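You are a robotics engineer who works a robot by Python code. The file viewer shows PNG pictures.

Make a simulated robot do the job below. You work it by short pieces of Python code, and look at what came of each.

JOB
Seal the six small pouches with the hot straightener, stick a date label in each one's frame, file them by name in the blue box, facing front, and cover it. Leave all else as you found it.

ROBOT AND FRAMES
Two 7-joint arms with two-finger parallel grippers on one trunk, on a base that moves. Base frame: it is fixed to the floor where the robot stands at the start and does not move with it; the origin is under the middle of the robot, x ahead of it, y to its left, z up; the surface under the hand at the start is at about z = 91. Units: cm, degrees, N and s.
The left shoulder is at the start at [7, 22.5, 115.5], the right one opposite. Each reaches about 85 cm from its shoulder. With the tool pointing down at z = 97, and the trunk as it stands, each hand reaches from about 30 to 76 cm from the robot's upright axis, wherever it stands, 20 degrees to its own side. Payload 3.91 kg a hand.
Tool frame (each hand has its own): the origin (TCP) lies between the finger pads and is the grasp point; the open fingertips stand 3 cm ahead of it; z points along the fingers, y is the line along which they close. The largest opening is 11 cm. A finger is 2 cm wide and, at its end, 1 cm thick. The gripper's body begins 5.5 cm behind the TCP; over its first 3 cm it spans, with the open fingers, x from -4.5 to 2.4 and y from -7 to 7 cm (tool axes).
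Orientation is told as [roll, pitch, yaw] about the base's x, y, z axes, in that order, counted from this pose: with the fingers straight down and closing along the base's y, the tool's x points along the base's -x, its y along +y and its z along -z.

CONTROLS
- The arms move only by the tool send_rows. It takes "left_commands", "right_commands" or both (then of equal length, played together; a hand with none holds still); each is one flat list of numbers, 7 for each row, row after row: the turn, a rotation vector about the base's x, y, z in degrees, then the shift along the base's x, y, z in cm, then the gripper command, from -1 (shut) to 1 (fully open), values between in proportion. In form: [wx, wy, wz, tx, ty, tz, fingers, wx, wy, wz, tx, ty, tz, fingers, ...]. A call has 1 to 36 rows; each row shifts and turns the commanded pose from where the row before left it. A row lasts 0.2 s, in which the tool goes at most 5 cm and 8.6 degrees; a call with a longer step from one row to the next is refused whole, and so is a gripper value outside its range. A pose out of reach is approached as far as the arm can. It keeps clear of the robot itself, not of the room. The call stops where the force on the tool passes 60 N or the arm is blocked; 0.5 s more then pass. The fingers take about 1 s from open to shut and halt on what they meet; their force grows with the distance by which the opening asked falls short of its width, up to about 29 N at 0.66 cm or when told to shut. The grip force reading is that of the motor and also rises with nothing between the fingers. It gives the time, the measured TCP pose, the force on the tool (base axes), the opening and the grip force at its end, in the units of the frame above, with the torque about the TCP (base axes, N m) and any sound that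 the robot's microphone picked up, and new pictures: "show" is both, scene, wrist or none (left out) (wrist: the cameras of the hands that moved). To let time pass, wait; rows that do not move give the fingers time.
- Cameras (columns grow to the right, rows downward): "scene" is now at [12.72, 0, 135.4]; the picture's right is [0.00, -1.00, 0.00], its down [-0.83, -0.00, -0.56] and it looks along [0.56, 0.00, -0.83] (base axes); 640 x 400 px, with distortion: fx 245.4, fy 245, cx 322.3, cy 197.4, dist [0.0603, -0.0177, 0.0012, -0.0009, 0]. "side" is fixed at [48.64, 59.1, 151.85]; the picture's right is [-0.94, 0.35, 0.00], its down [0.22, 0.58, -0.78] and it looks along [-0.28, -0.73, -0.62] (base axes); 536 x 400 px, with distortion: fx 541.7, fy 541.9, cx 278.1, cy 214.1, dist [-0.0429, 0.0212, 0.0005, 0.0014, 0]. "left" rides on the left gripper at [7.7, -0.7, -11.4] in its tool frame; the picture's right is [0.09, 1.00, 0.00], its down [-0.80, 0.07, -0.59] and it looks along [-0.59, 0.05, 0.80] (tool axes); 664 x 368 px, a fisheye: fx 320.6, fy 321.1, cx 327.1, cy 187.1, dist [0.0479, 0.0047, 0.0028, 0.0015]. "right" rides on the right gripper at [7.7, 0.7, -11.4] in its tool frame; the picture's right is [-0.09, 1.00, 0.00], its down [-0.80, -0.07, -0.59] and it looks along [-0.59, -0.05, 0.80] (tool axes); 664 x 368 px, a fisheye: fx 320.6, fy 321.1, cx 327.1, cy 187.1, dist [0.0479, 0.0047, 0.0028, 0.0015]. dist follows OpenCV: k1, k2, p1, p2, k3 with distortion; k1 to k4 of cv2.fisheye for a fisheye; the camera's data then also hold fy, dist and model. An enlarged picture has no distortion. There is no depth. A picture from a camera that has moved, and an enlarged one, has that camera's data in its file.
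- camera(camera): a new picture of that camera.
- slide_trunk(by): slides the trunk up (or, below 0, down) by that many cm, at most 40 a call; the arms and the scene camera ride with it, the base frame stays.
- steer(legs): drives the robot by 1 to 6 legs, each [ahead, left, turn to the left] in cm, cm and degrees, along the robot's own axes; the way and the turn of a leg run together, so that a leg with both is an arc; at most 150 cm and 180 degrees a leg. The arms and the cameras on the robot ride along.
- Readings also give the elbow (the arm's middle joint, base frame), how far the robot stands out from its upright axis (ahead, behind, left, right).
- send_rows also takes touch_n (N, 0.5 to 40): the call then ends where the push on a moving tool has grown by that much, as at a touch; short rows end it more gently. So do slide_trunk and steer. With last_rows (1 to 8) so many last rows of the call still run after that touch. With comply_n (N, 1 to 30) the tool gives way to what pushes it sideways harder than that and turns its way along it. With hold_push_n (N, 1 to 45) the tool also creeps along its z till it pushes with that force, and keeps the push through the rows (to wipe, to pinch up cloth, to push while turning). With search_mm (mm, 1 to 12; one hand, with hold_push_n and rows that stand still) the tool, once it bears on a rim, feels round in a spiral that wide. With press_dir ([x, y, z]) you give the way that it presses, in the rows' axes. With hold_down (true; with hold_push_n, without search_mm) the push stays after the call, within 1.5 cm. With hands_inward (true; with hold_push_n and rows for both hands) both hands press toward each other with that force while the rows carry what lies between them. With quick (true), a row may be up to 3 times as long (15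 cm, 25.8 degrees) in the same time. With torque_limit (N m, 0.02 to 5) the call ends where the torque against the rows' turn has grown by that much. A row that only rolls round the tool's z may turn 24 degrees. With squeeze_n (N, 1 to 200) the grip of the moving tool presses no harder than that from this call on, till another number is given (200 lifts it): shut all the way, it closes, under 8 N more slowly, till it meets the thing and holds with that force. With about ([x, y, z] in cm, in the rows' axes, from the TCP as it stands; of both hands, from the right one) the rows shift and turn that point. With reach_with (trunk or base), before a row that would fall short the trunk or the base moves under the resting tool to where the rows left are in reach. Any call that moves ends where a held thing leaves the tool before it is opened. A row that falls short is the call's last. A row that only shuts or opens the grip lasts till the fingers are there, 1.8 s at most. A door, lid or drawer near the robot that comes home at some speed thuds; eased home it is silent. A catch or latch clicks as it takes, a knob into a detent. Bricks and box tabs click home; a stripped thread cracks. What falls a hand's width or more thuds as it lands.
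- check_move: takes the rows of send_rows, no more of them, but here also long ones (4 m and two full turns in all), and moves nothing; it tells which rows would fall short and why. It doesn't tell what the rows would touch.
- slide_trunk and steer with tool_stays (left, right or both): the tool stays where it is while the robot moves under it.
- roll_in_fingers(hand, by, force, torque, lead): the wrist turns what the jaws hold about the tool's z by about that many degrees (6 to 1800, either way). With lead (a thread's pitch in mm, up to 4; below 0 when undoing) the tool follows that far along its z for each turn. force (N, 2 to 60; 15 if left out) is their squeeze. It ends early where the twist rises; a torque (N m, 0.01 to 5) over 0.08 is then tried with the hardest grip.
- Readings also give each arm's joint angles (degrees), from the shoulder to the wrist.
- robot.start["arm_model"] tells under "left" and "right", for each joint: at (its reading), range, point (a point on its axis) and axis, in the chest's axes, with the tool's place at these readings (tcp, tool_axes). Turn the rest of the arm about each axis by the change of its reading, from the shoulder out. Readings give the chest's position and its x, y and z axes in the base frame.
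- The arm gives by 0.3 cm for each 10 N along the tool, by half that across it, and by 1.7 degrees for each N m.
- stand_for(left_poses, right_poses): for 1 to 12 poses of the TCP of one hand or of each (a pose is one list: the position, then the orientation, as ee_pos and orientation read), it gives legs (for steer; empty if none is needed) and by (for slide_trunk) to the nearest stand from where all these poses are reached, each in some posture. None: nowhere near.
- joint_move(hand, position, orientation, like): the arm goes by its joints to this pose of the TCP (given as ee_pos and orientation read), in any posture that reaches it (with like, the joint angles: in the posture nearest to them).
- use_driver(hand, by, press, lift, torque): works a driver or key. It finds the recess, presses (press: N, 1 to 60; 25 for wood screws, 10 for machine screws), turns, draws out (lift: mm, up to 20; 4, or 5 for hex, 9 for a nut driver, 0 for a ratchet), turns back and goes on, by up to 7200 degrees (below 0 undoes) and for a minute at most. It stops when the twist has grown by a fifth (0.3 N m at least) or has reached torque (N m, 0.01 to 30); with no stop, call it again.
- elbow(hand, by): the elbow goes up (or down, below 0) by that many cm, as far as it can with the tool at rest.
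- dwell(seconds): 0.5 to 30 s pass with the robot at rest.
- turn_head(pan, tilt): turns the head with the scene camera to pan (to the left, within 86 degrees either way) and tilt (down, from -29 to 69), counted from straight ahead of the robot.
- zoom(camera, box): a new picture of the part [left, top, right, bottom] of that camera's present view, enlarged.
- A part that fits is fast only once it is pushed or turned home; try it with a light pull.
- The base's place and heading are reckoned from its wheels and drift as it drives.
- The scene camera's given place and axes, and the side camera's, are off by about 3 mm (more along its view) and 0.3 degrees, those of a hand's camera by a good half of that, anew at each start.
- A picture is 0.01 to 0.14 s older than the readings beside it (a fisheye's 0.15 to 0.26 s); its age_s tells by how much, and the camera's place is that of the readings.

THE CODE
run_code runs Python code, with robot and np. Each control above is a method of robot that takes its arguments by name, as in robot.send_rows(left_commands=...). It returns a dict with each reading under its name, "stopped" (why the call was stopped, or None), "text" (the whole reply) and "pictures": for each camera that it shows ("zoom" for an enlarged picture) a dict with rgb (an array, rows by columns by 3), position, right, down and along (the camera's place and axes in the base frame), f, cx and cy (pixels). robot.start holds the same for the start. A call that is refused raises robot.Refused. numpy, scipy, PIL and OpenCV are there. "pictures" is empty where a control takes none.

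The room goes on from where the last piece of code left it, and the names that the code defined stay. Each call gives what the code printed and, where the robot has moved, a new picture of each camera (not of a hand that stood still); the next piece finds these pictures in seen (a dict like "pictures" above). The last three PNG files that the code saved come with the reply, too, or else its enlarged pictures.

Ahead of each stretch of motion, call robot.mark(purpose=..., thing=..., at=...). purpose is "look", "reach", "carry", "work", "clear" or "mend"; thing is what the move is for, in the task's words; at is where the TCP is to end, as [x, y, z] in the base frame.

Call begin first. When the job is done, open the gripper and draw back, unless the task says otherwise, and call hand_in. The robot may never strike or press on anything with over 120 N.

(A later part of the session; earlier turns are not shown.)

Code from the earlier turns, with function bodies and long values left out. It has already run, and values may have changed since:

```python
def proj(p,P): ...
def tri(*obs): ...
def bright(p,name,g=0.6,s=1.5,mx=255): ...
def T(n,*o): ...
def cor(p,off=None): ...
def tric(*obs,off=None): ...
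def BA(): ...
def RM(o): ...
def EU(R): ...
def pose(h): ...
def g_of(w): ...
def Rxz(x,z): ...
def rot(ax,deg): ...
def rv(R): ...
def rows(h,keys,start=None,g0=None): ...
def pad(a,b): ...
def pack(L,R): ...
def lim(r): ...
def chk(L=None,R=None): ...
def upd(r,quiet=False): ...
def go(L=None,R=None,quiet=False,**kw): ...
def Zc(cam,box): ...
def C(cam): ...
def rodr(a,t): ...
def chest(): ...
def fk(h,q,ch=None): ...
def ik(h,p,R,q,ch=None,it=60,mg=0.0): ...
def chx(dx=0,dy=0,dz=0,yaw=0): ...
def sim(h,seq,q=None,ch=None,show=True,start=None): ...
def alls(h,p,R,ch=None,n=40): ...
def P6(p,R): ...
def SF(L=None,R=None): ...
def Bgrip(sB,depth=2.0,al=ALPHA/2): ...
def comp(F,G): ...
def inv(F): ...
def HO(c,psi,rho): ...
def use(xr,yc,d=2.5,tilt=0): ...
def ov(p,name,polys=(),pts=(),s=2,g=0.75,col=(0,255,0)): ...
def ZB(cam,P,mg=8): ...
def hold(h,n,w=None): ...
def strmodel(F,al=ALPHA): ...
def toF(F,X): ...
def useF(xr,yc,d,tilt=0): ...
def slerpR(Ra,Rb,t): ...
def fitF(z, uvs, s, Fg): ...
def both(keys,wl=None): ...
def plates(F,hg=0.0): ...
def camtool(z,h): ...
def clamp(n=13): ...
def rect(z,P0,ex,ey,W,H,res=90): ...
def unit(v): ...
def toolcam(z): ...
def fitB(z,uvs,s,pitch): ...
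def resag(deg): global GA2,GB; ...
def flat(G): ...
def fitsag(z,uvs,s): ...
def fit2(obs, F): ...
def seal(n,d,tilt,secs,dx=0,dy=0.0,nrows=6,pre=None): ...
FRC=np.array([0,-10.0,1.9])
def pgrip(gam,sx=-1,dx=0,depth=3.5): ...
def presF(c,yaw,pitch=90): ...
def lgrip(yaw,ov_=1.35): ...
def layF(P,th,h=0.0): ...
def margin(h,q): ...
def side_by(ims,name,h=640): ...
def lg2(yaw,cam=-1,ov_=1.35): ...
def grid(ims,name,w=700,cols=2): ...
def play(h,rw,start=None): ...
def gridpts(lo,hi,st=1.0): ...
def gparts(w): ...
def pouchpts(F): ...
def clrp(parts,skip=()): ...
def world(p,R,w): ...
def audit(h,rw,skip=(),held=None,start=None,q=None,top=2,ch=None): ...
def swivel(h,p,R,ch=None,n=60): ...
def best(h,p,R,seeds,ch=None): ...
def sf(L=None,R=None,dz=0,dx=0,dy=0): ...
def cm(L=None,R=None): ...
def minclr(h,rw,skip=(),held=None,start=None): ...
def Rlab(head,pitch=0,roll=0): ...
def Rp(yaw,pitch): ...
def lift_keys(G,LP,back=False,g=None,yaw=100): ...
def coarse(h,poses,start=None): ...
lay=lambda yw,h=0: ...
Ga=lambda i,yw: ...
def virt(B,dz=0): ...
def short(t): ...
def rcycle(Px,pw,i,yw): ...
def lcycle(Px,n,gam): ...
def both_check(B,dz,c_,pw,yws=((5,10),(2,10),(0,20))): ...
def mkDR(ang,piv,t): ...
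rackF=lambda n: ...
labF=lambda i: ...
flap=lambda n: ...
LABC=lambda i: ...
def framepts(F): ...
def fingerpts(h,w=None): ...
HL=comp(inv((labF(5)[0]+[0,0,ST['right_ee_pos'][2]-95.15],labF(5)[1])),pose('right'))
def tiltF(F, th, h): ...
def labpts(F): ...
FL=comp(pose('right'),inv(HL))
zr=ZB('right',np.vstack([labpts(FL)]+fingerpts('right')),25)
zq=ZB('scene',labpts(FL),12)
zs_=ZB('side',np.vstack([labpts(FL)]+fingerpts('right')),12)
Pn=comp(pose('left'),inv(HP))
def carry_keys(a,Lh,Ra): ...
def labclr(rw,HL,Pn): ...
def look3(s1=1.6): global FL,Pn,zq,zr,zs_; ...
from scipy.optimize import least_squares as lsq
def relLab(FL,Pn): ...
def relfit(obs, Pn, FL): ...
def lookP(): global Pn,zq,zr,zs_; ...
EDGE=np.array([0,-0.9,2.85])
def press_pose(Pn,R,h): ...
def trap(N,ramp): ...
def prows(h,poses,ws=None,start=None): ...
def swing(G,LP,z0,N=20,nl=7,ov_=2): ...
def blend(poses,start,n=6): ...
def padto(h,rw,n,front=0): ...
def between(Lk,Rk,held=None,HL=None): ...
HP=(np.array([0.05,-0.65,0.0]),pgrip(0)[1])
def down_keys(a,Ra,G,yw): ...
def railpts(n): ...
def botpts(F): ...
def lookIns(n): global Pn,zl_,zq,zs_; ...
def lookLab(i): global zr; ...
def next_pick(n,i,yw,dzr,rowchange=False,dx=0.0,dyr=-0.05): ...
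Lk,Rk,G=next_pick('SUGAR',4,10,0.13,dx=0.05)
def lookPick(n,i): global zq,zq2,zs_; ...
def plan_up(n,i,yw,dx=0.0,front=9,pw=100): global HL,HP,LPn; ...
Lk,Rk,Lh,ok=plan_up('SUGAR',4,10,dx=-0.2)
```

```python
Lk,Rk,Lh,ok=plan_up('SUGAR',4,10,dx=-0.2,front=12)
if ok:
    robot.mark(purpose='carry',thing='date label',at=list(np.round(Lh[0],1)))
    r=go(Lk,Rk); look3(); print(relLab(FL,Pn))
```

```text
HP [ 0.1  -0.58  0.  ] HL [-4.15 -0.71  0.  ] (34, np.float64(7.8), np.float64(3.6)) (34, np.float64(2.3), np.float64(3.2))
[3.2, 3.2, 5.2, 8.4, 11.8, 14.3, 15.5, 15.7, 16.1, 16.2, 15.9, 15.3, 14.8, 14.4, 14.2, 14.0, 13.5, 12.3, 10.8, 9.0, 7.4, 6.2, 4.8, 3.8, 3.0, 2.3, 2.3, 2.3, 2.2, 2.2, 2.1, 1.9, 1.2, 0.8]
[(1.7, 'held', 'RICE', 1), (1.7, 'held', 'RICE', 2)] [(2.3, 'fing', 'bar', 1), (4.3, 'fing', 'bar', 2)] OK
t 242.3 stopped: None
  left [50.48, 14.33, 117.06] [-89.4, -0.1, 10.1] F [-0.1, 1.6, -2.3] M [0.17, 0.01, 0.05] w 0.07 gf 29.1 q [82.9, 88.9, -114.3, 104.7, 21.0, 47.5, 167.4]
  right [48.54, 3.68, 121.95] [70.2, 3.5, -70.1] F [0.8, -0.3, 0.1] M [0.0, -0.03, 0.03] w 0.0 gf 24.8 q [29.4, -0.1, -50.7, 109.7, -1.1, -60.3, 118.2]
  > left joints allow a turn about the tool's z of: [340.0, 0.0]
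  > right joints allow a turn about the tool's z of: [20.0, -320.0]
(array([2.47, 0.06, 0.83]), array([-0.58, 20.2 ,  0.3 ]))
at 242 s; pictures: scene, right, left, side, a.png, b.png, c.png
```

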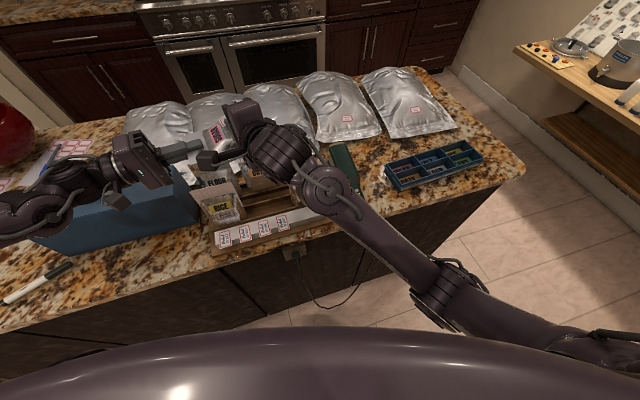

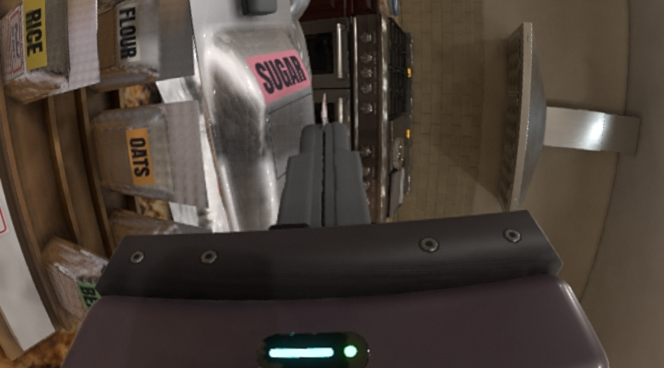

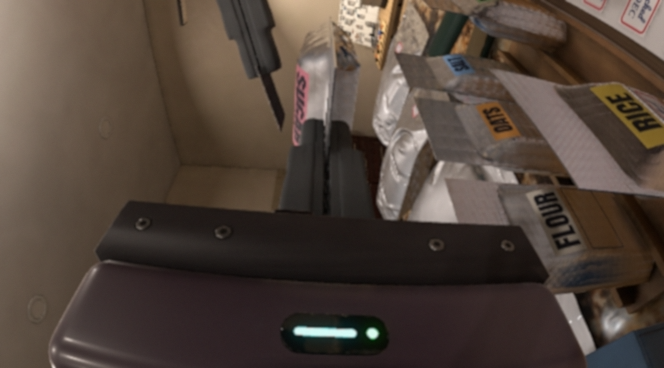

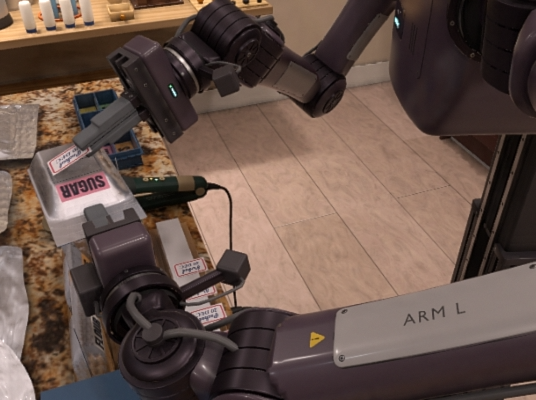

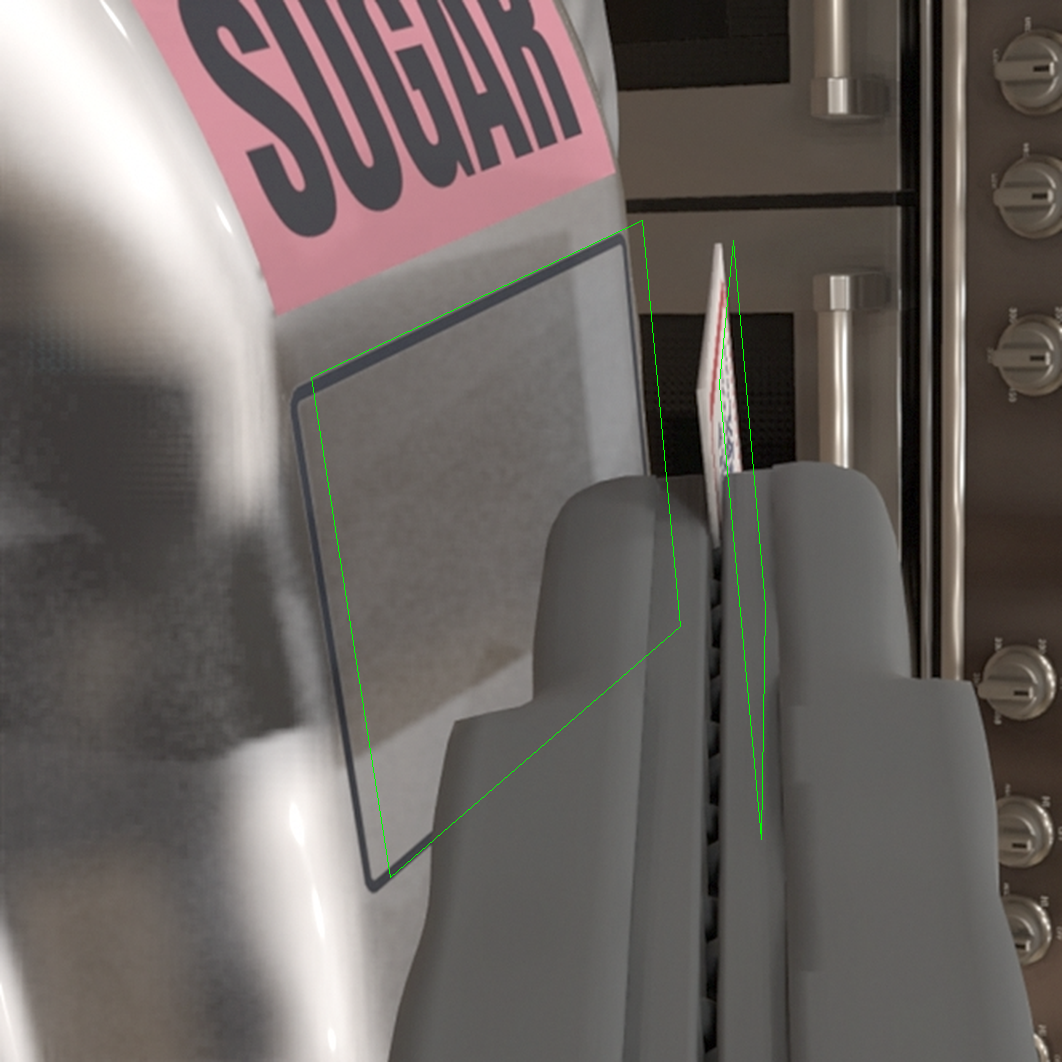

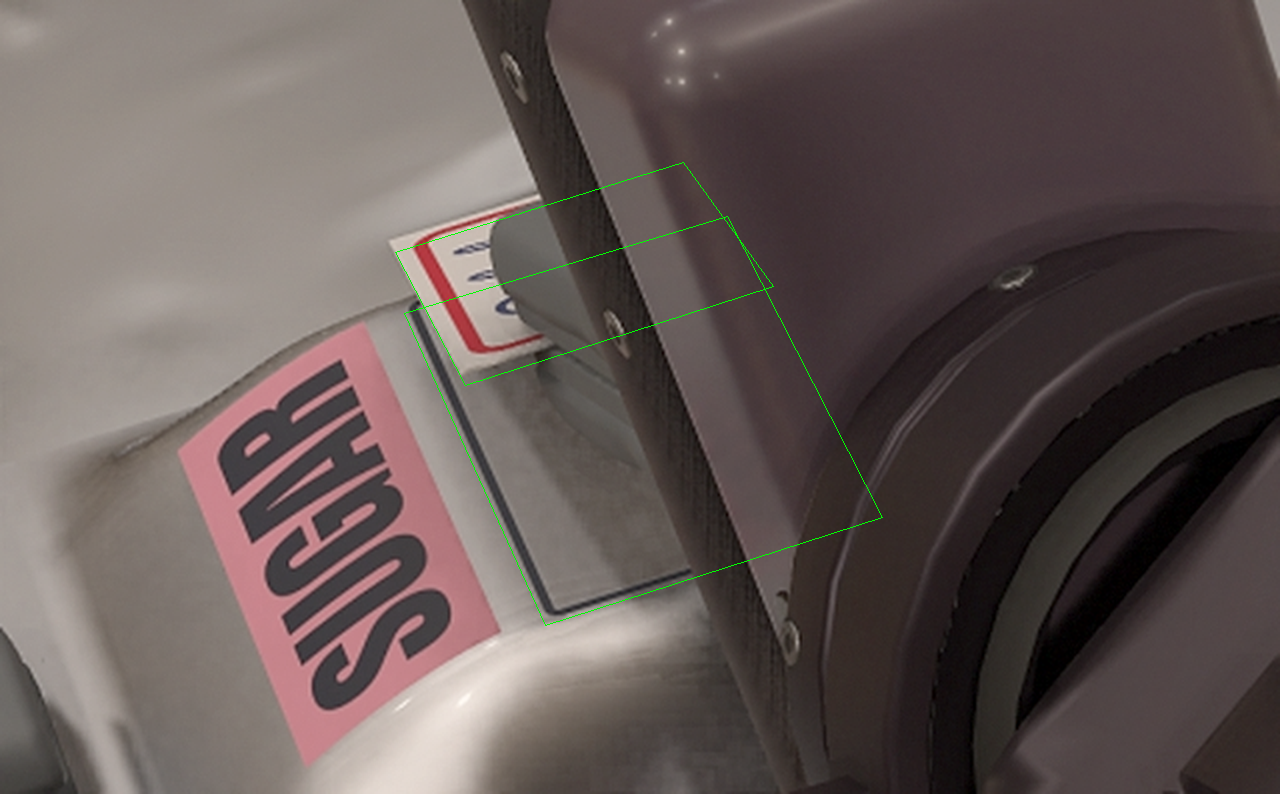

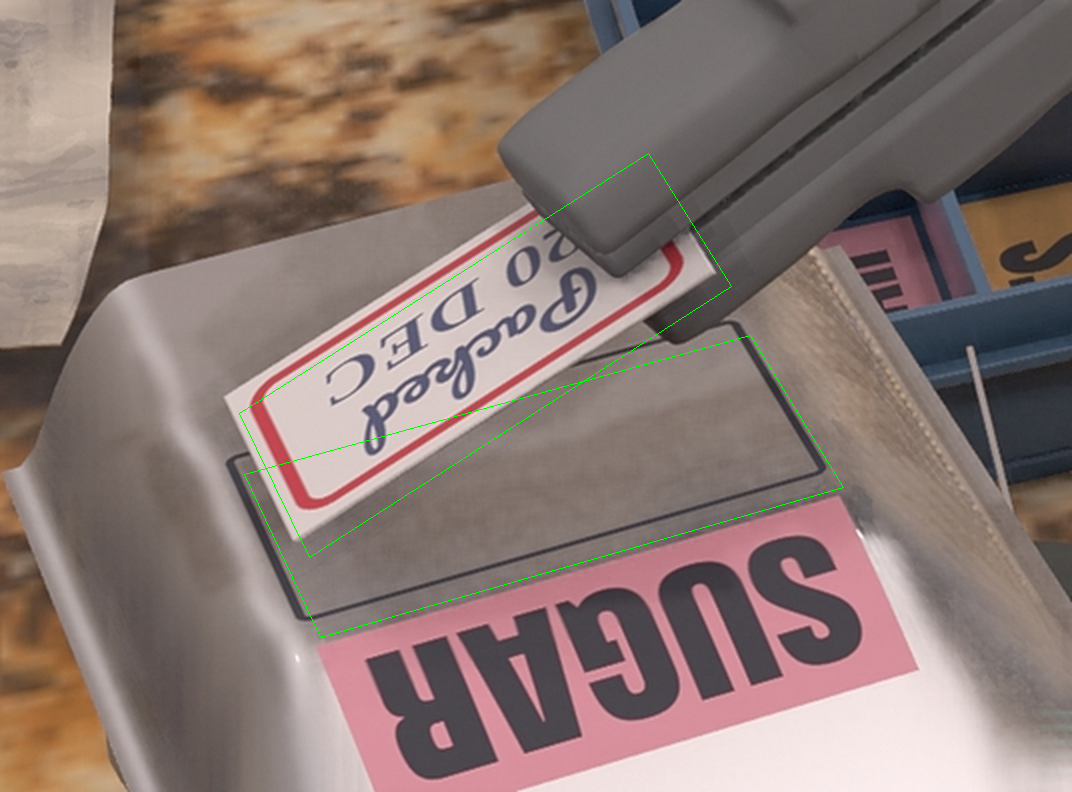

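```python
def lay(obs,run=True):
    d,e=relfit(obs,Pn,FL); far,rr=relLab(FL,Pn); far=far+d
    mv=np.array([2.39,0,-0.07])-far; print('fit',d,round(e,3),'far edge',far,'move',mv)
    pr,Rr=pose('right'); tg=pr+Pn[1]@mv; upv=FL[1][:,2]; back=-Pn[1][:,0]; n_=Pn[1][:,2]
    a=tg+0.42*upv
    A=rows('right',[(2,pr+Pn[1]@(mv*[1,1,0.5]),Rr,None),(2,tg,Rr,None)])
    Z=lambda g:np.array([[0,0,0,0,0,0,g]])
    B=rows('right',[(2,a,Rr,0.9),(4,a+1.8*back,Rr,0.9),(3,a+1.5*back+0.6*n_,Rr,0.0)],start=(tg,Rr),g0=g_of(0.9))
    Rk=np.vstack([A,Z(-1.0),Z(-1.0),Z(g_of(0.9)),B])
    if run and e<0.12 and np.abs(mv[:2]).max()<0.6:
        robot.mark(purpose='work',thing='date label',at=list(np.round(tg,1)))
        r=go(None,Rk); lookP()
lay([(zr,1.6,{0:(294,398),1:(623,237),3:(373,888)},{1:(719,243)}),(zq,2,{0:(553,613),1:(411,307)},{1:(389,241),0:(462,375)}),(zs_,2,{0:(825,470),1:(303,619),2:(229,459),3:(738,321)},{1:(295,540),2:(224,397),0:(718,272)})])
```

```text
fit [-0.02  0.1   0.  ] 0.043 far edge [2.46 0.16 0.84] move [-0.07 -0.16 -0.91]
t 246.4 stopped: None
  left [50.47, 14.33, 117.06] [-89.4, -0.1, 10.1] F [0.1, -0.7, -1.6] M [0.2, 0.07, 0.02] w 0.07 gf 29.2 q [82.9, 88.9, -114.3, 104.7, 21.1, 47.5, 167.5]
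  right [47.12, 3.41, 122.14] [70.3, 3.3, -70.1] F [0.2, -0.8, -1.4] M [0.0, 0.0, 0.0] w 0.0 gf 22.8 q [28.4, 1.3, -51.6, 112.6, 0.3, -61.5, 117.3]
  > right joints allow a turn about the tool's z of: [30.0, -330.0]
at 246 s; pictures: scene, right, side, a.png, b.png, c.png
```

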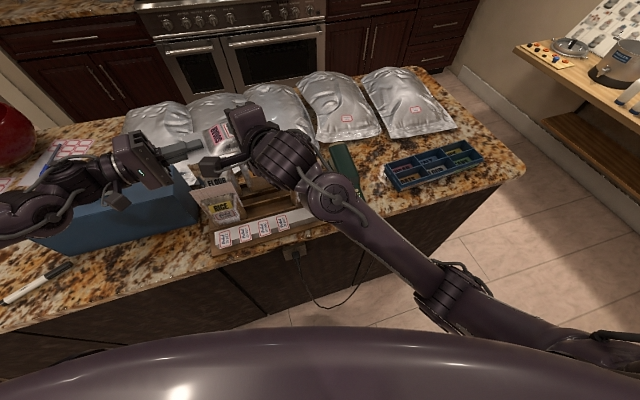

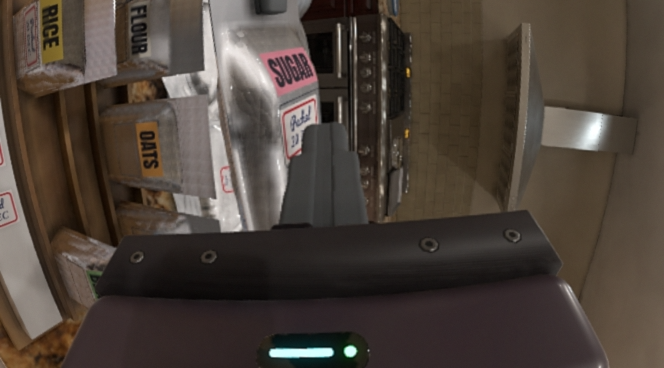

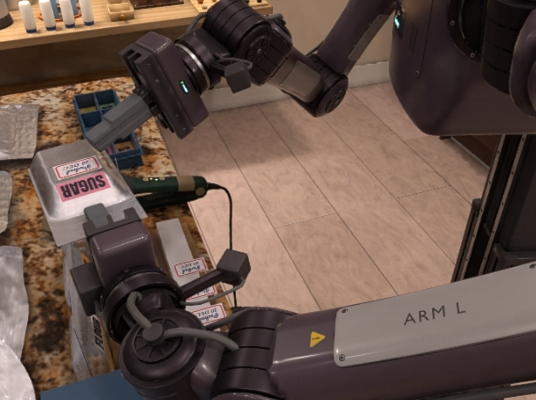

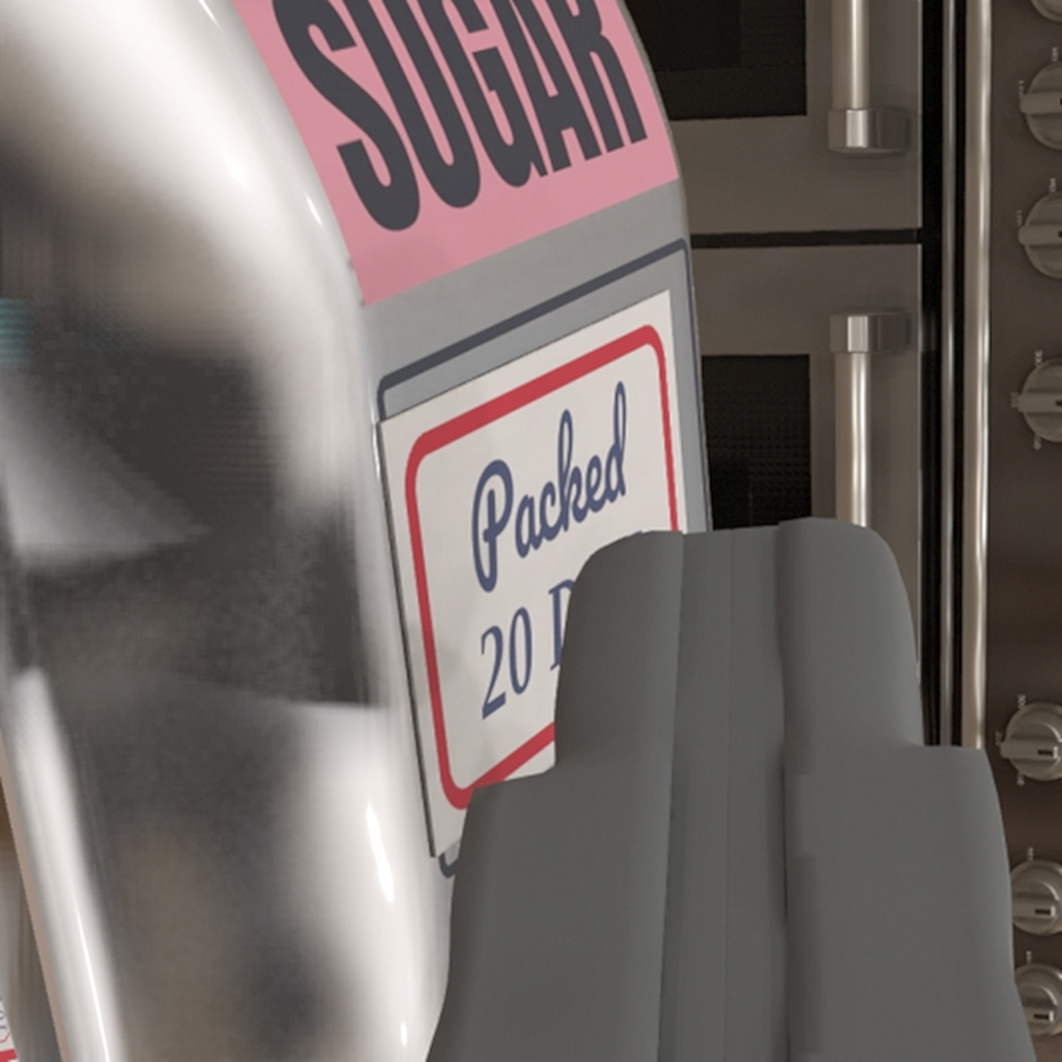

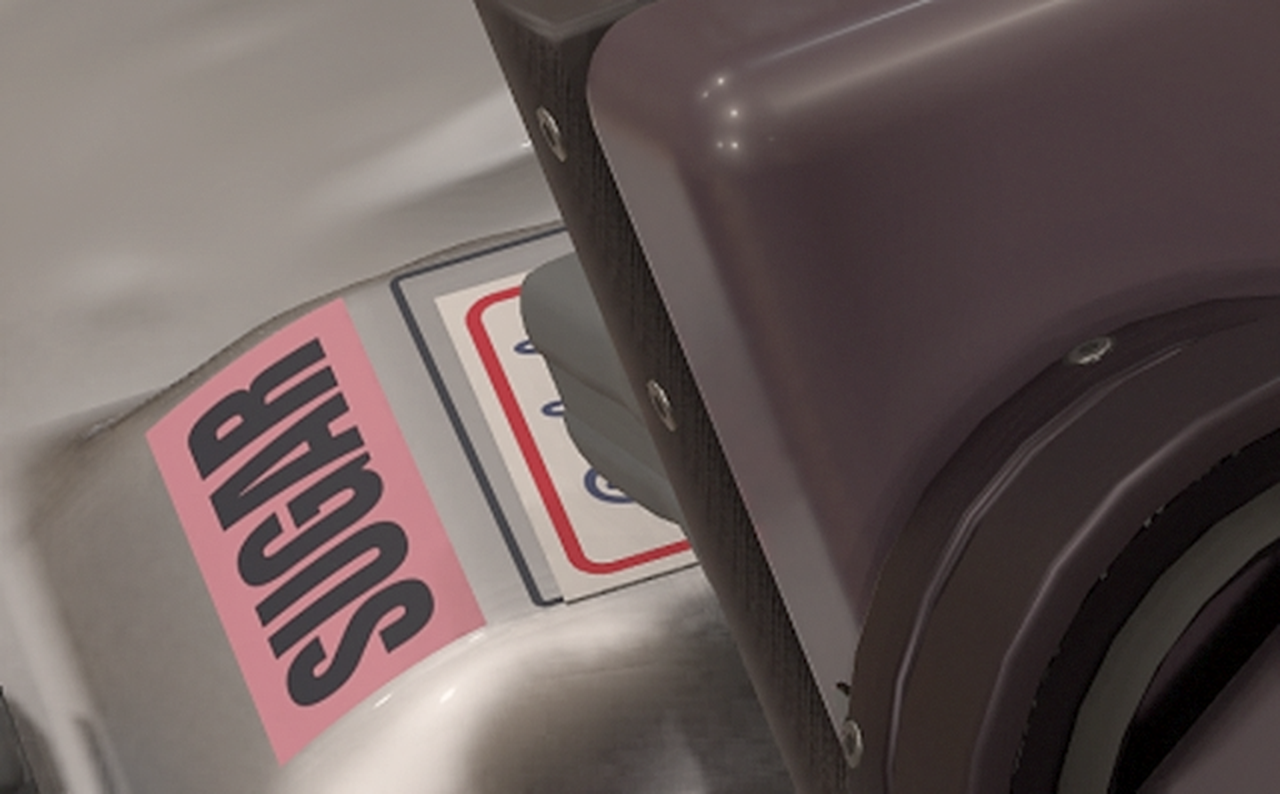

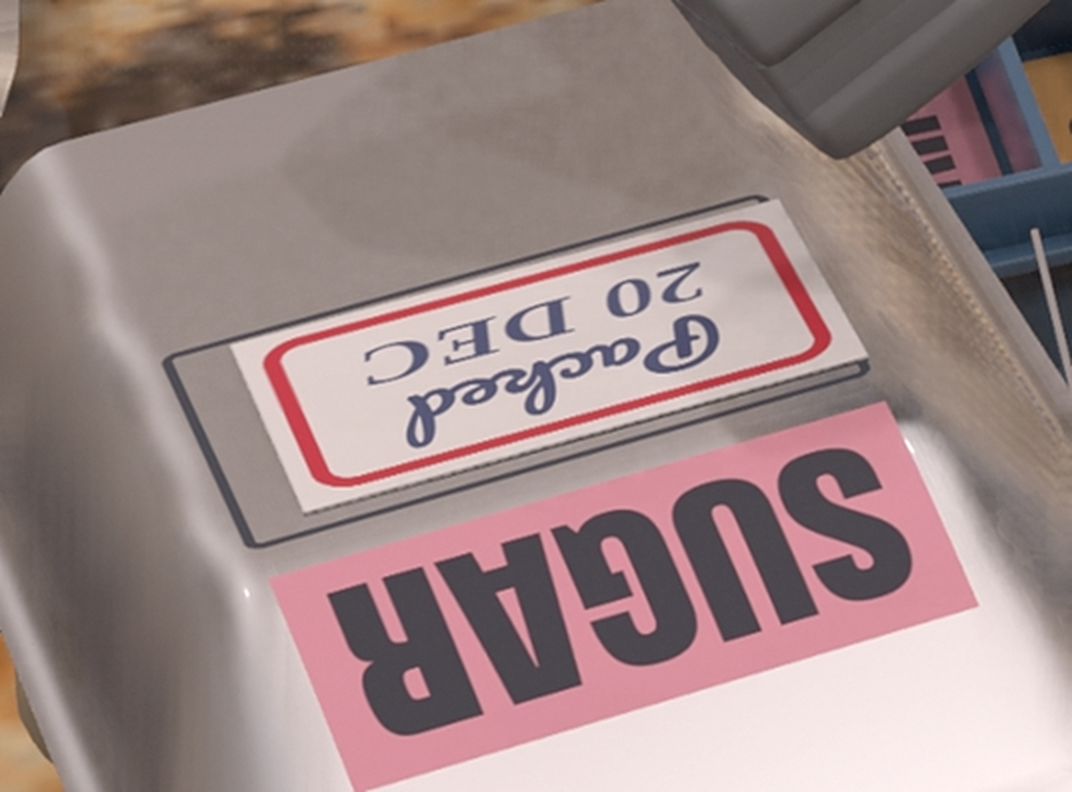

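```python
def onlab(z,s,fp,lp,Pn):
    def res(x):
        out=[]; sh=x[3:5]
        F=comp(Pn,(FRC+[x[0],x[1],0.1],rot([0,0,1],x[2])))
        for k,uv in fp.items(): out+=list(np.ravel(proj(z,framepts(Pn)[k]))[:2]+sh-np.array(uv)/s)
        for k,uv in lp.items(): out+=list(np.ravel(proj(z,labpts(F)[k]))[:2]+sh-np.array(uv)/s)
        return np.array(out)
    o=lsq(res,np.zeros(5)); return o.x[:3],np.abs(o.fun).max()
print(onlab(zs_,2,{0:(868,371),1:(251,547),2:(165,358),3:(762,196)},{0:(868,358),1:(303,513),2:(230,345),3:(779,198)},Pn))
print(onlab(zr,1.6,{0:(381,383),1:(685,241),3:(447,877)},{0:(381,421),1:(668,290),3:(436,856)},Pn))
pr0,Rr0=pose('right'); print((pr0+Rr0@EDGE-Pn[0])@Pn[1]-FRC)
zz=ZB('left',np.vstack([framepts(Pn)]+fingerpts('right')),15); ov(zz,'a.png',s=1.6)
```

```text
(array([-0.28,  0.09, -1.19]), np.float64(1.4132934698841382))
(array([-0.44, -0.02, -1.16]), np.float64(2.874421300026995))
[-2.78 -0.2   1.48]
at 246 s; pictures: a.png
```

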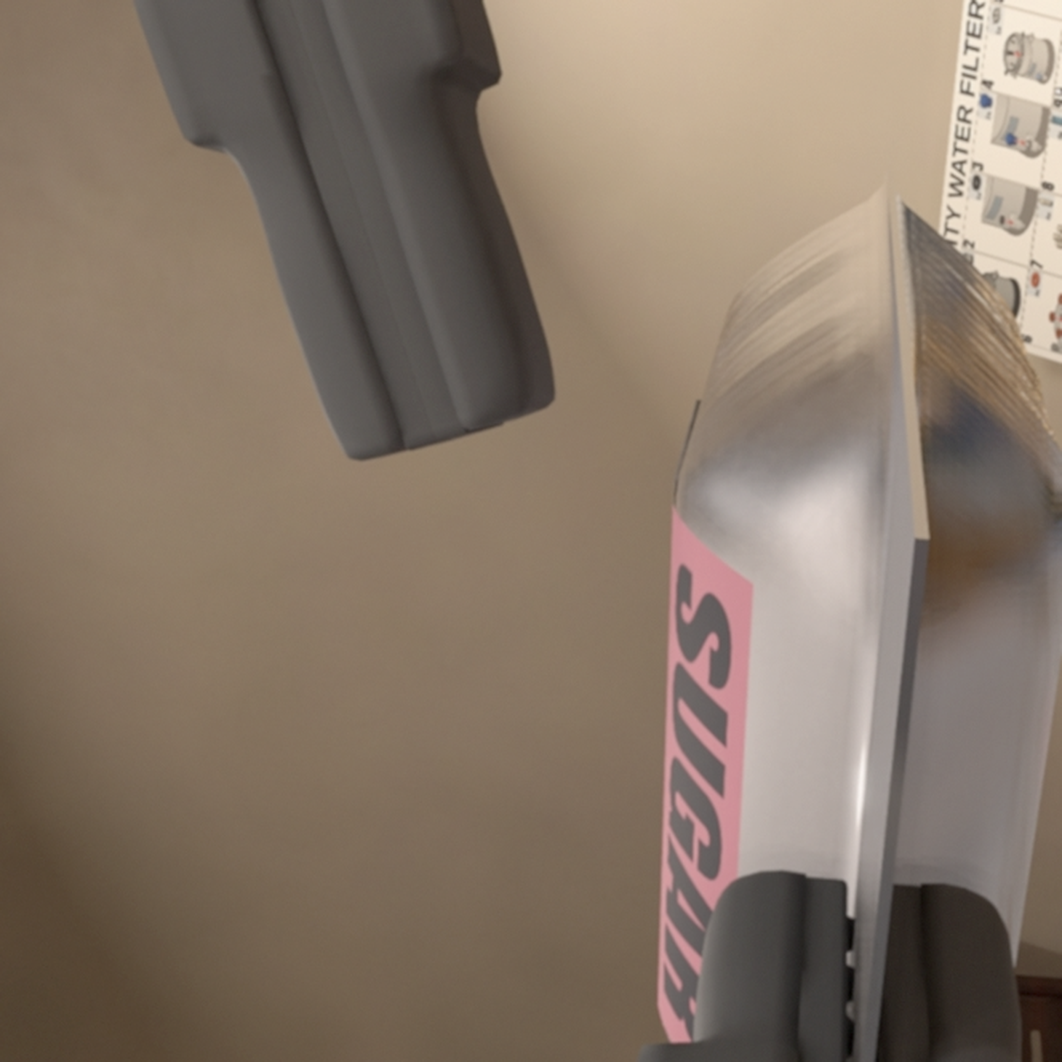

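```python
def tip_pose(Pn,R,x,y,h): return Pn[0]+Pn[1]@(FRC+[x,y,0.1+h])-R@EDGE
pr0,Rr0=pose('right')
Rk=rows('right',[(2,tip_pose(Pn,Rr0,-3.5,0.4,0.4),Rr0,None),(2,tip_pose(Pn,Rr0,-3.35,0.5,-0.22),Rr0,None),(4,tip_pose(Pn,Rr0,-2.62,0.5,-0.22),Rr0,None)])
robot.mark(purpose='mend',thing='date label',at=list(np.round(tip_pose(Pn,Rr0,-2.62,0.5,-0.22),1)))
Pn_free=Pn; sl=pose('left')
r=go(None,Rk); lookP()
zz=ZB('left',np.vstack([framepts(Pn)]+fingerpts('right')),15); ov(zz,'b.png',s=1.6)
```

```text
t 248.3 stopped: None
  left [50.52, 14.31, 117.02] [-89.3, -0.1, 10.6] F [3.0, -0.1, -1.4] M [0.23, 0.1, 0.33] w 0.07 gf 28.7 q [82.9, 89.1, -114.3, 104.9, 21.0, 46.8, 167.4]
  right [47.14, 4.12, 120.66] [70.2, 3.3, -70.1] F [-3.3, -0.1, 0.9] M [0.02, 0.06, 0.0] w 0.0 gf 22.1 q [29.1, 2.9, -54.8, 111.5, 3.2, -59.5, 117.9]
  > right joints allow a turn about the tool's z of: [30.0, -300.0]
at 248 s; pictures: scene, right, side, a.png, c.png, b.png
```

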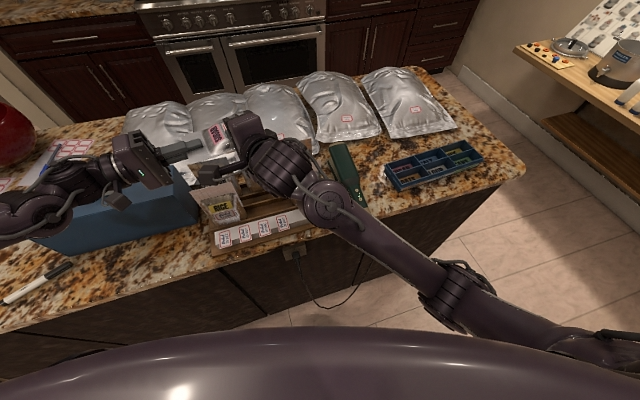

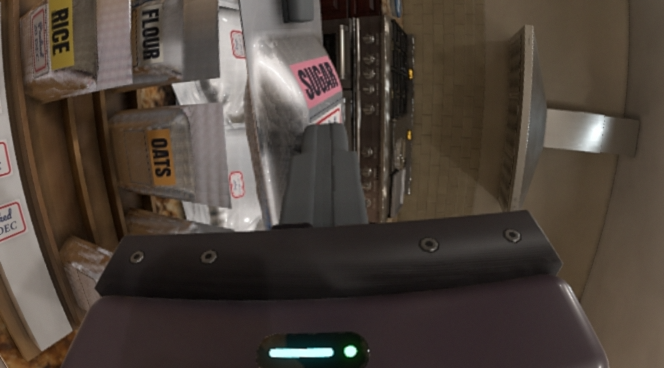

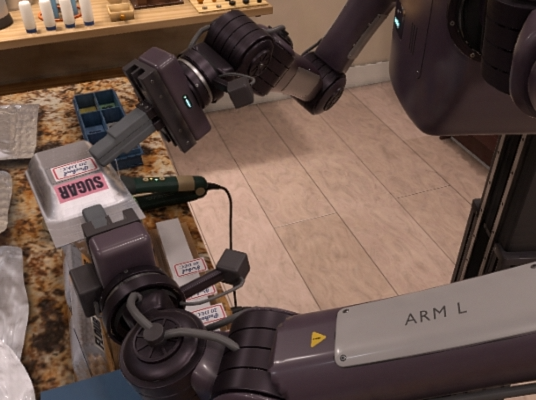

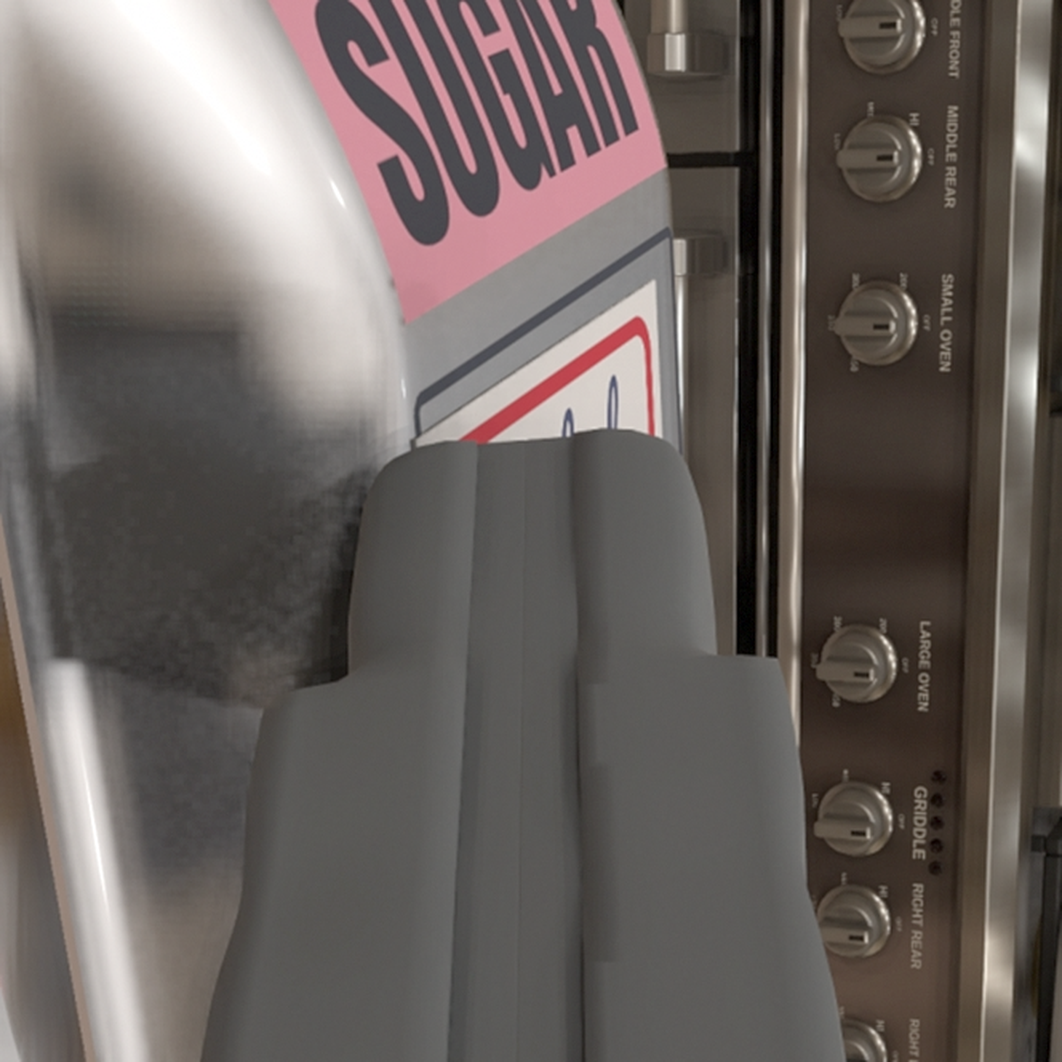

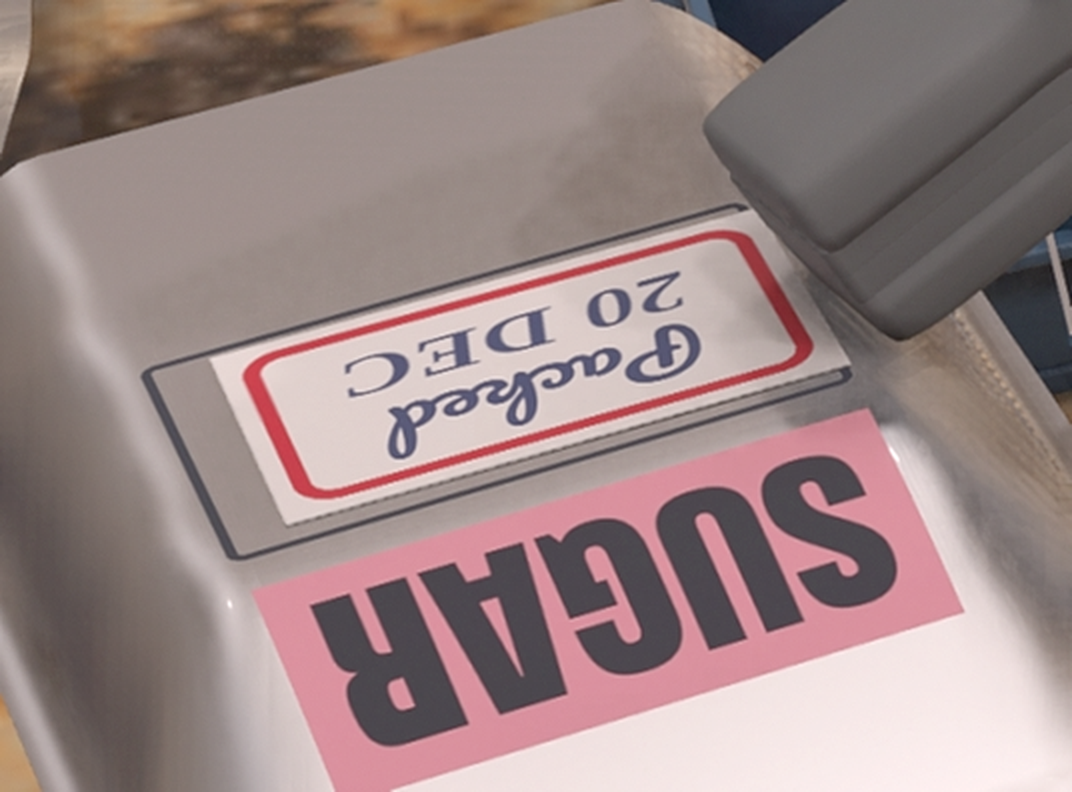

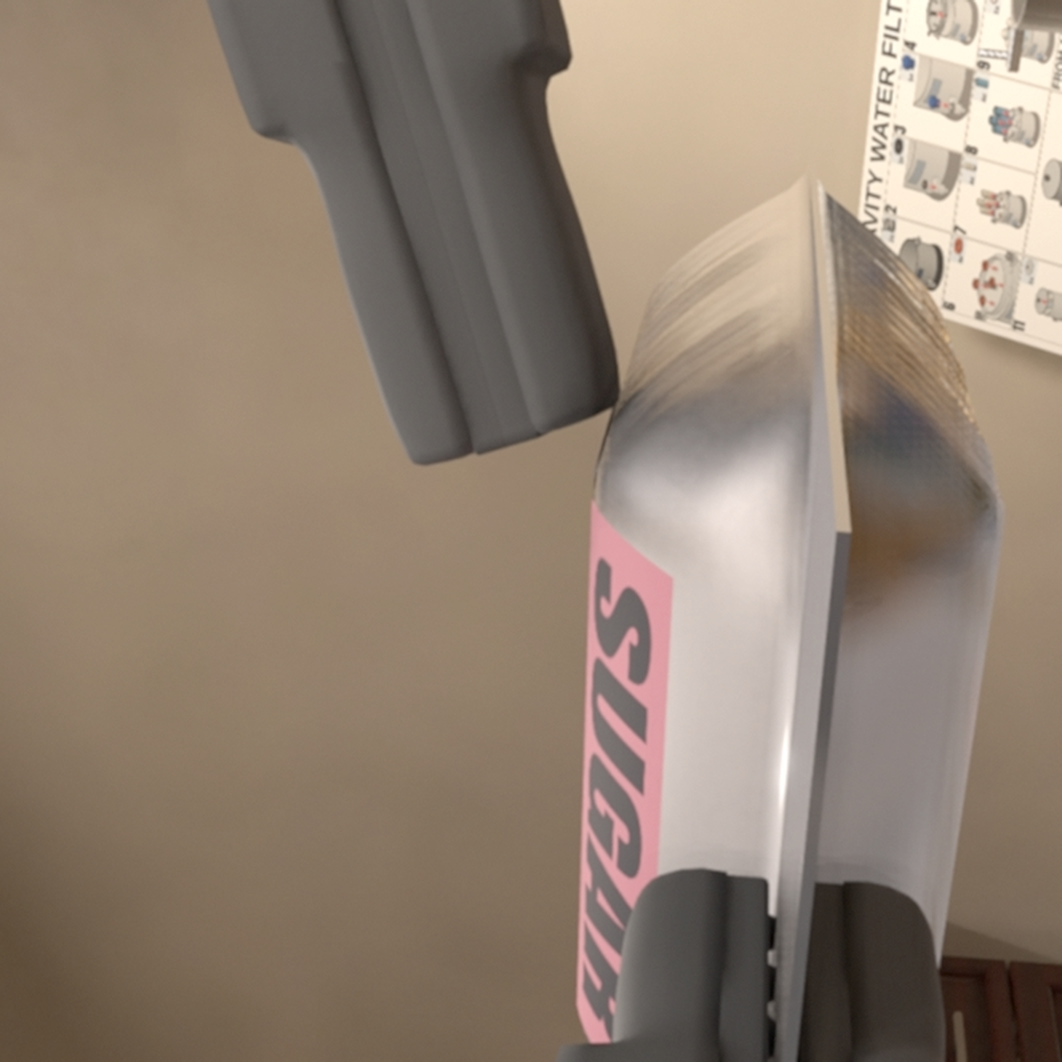

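```python
pr0,Rr0=pose('right'); Pf=Pn_free
st=(tip_pose(Pf,Rr0,-2.62,0.5,-0.22),Rr0)
Rk=rows('right',[(2,tip_pose(Pf,Rr0,-3.0,0.4,0.35),Rr0,None),(3,tip_pose(Pf,Rr0,-0.7,0.1,0.45),Rr0,None),(2,tip_pose(Pf,Rr0,-0.35,0.1,-0.12),Rr0,None),(2,tip_pose(Pf,Rr0,0.0,0.1,-0.12),Rr0,None)],start=st)
robot.mark(purpose='work',thing='date label',at=list(np.round(tip_pose(Pf,Rr0,0,0,0),1)))
r=go(None,Rk); lookP()
ov(zs_,'b.png',polys=[framepts(Pn)],s=2)
```

```text
t 250.4 stopped: None
  left [50.52, 14.37, 117.01] [-89.2, 0.1, 10.0] F [0.0, -0.3, -2.4] M [0.27, 0.08, 0.07] w 0.07 gf 29.6 q [82.9, 89.0, -114.3, 104.8, 20.8, 47.3, 167.3]
  right [49.87, 4.09, 120.71] [70.3, 3.3, -70.1] F [-0.1, -0.5, 0.1] M [0.02, 0.0, -0.01] w 0.0 gf 22.9 q [29.8, -0.7, -51.2, 106.0, -0.1, -57.3, 117.2]
  > right joints allow a turn about the tool's z of: [20.0, -300.0]
at 250 s; pictures: scene, right, side, a.png, c.png, b.png
```

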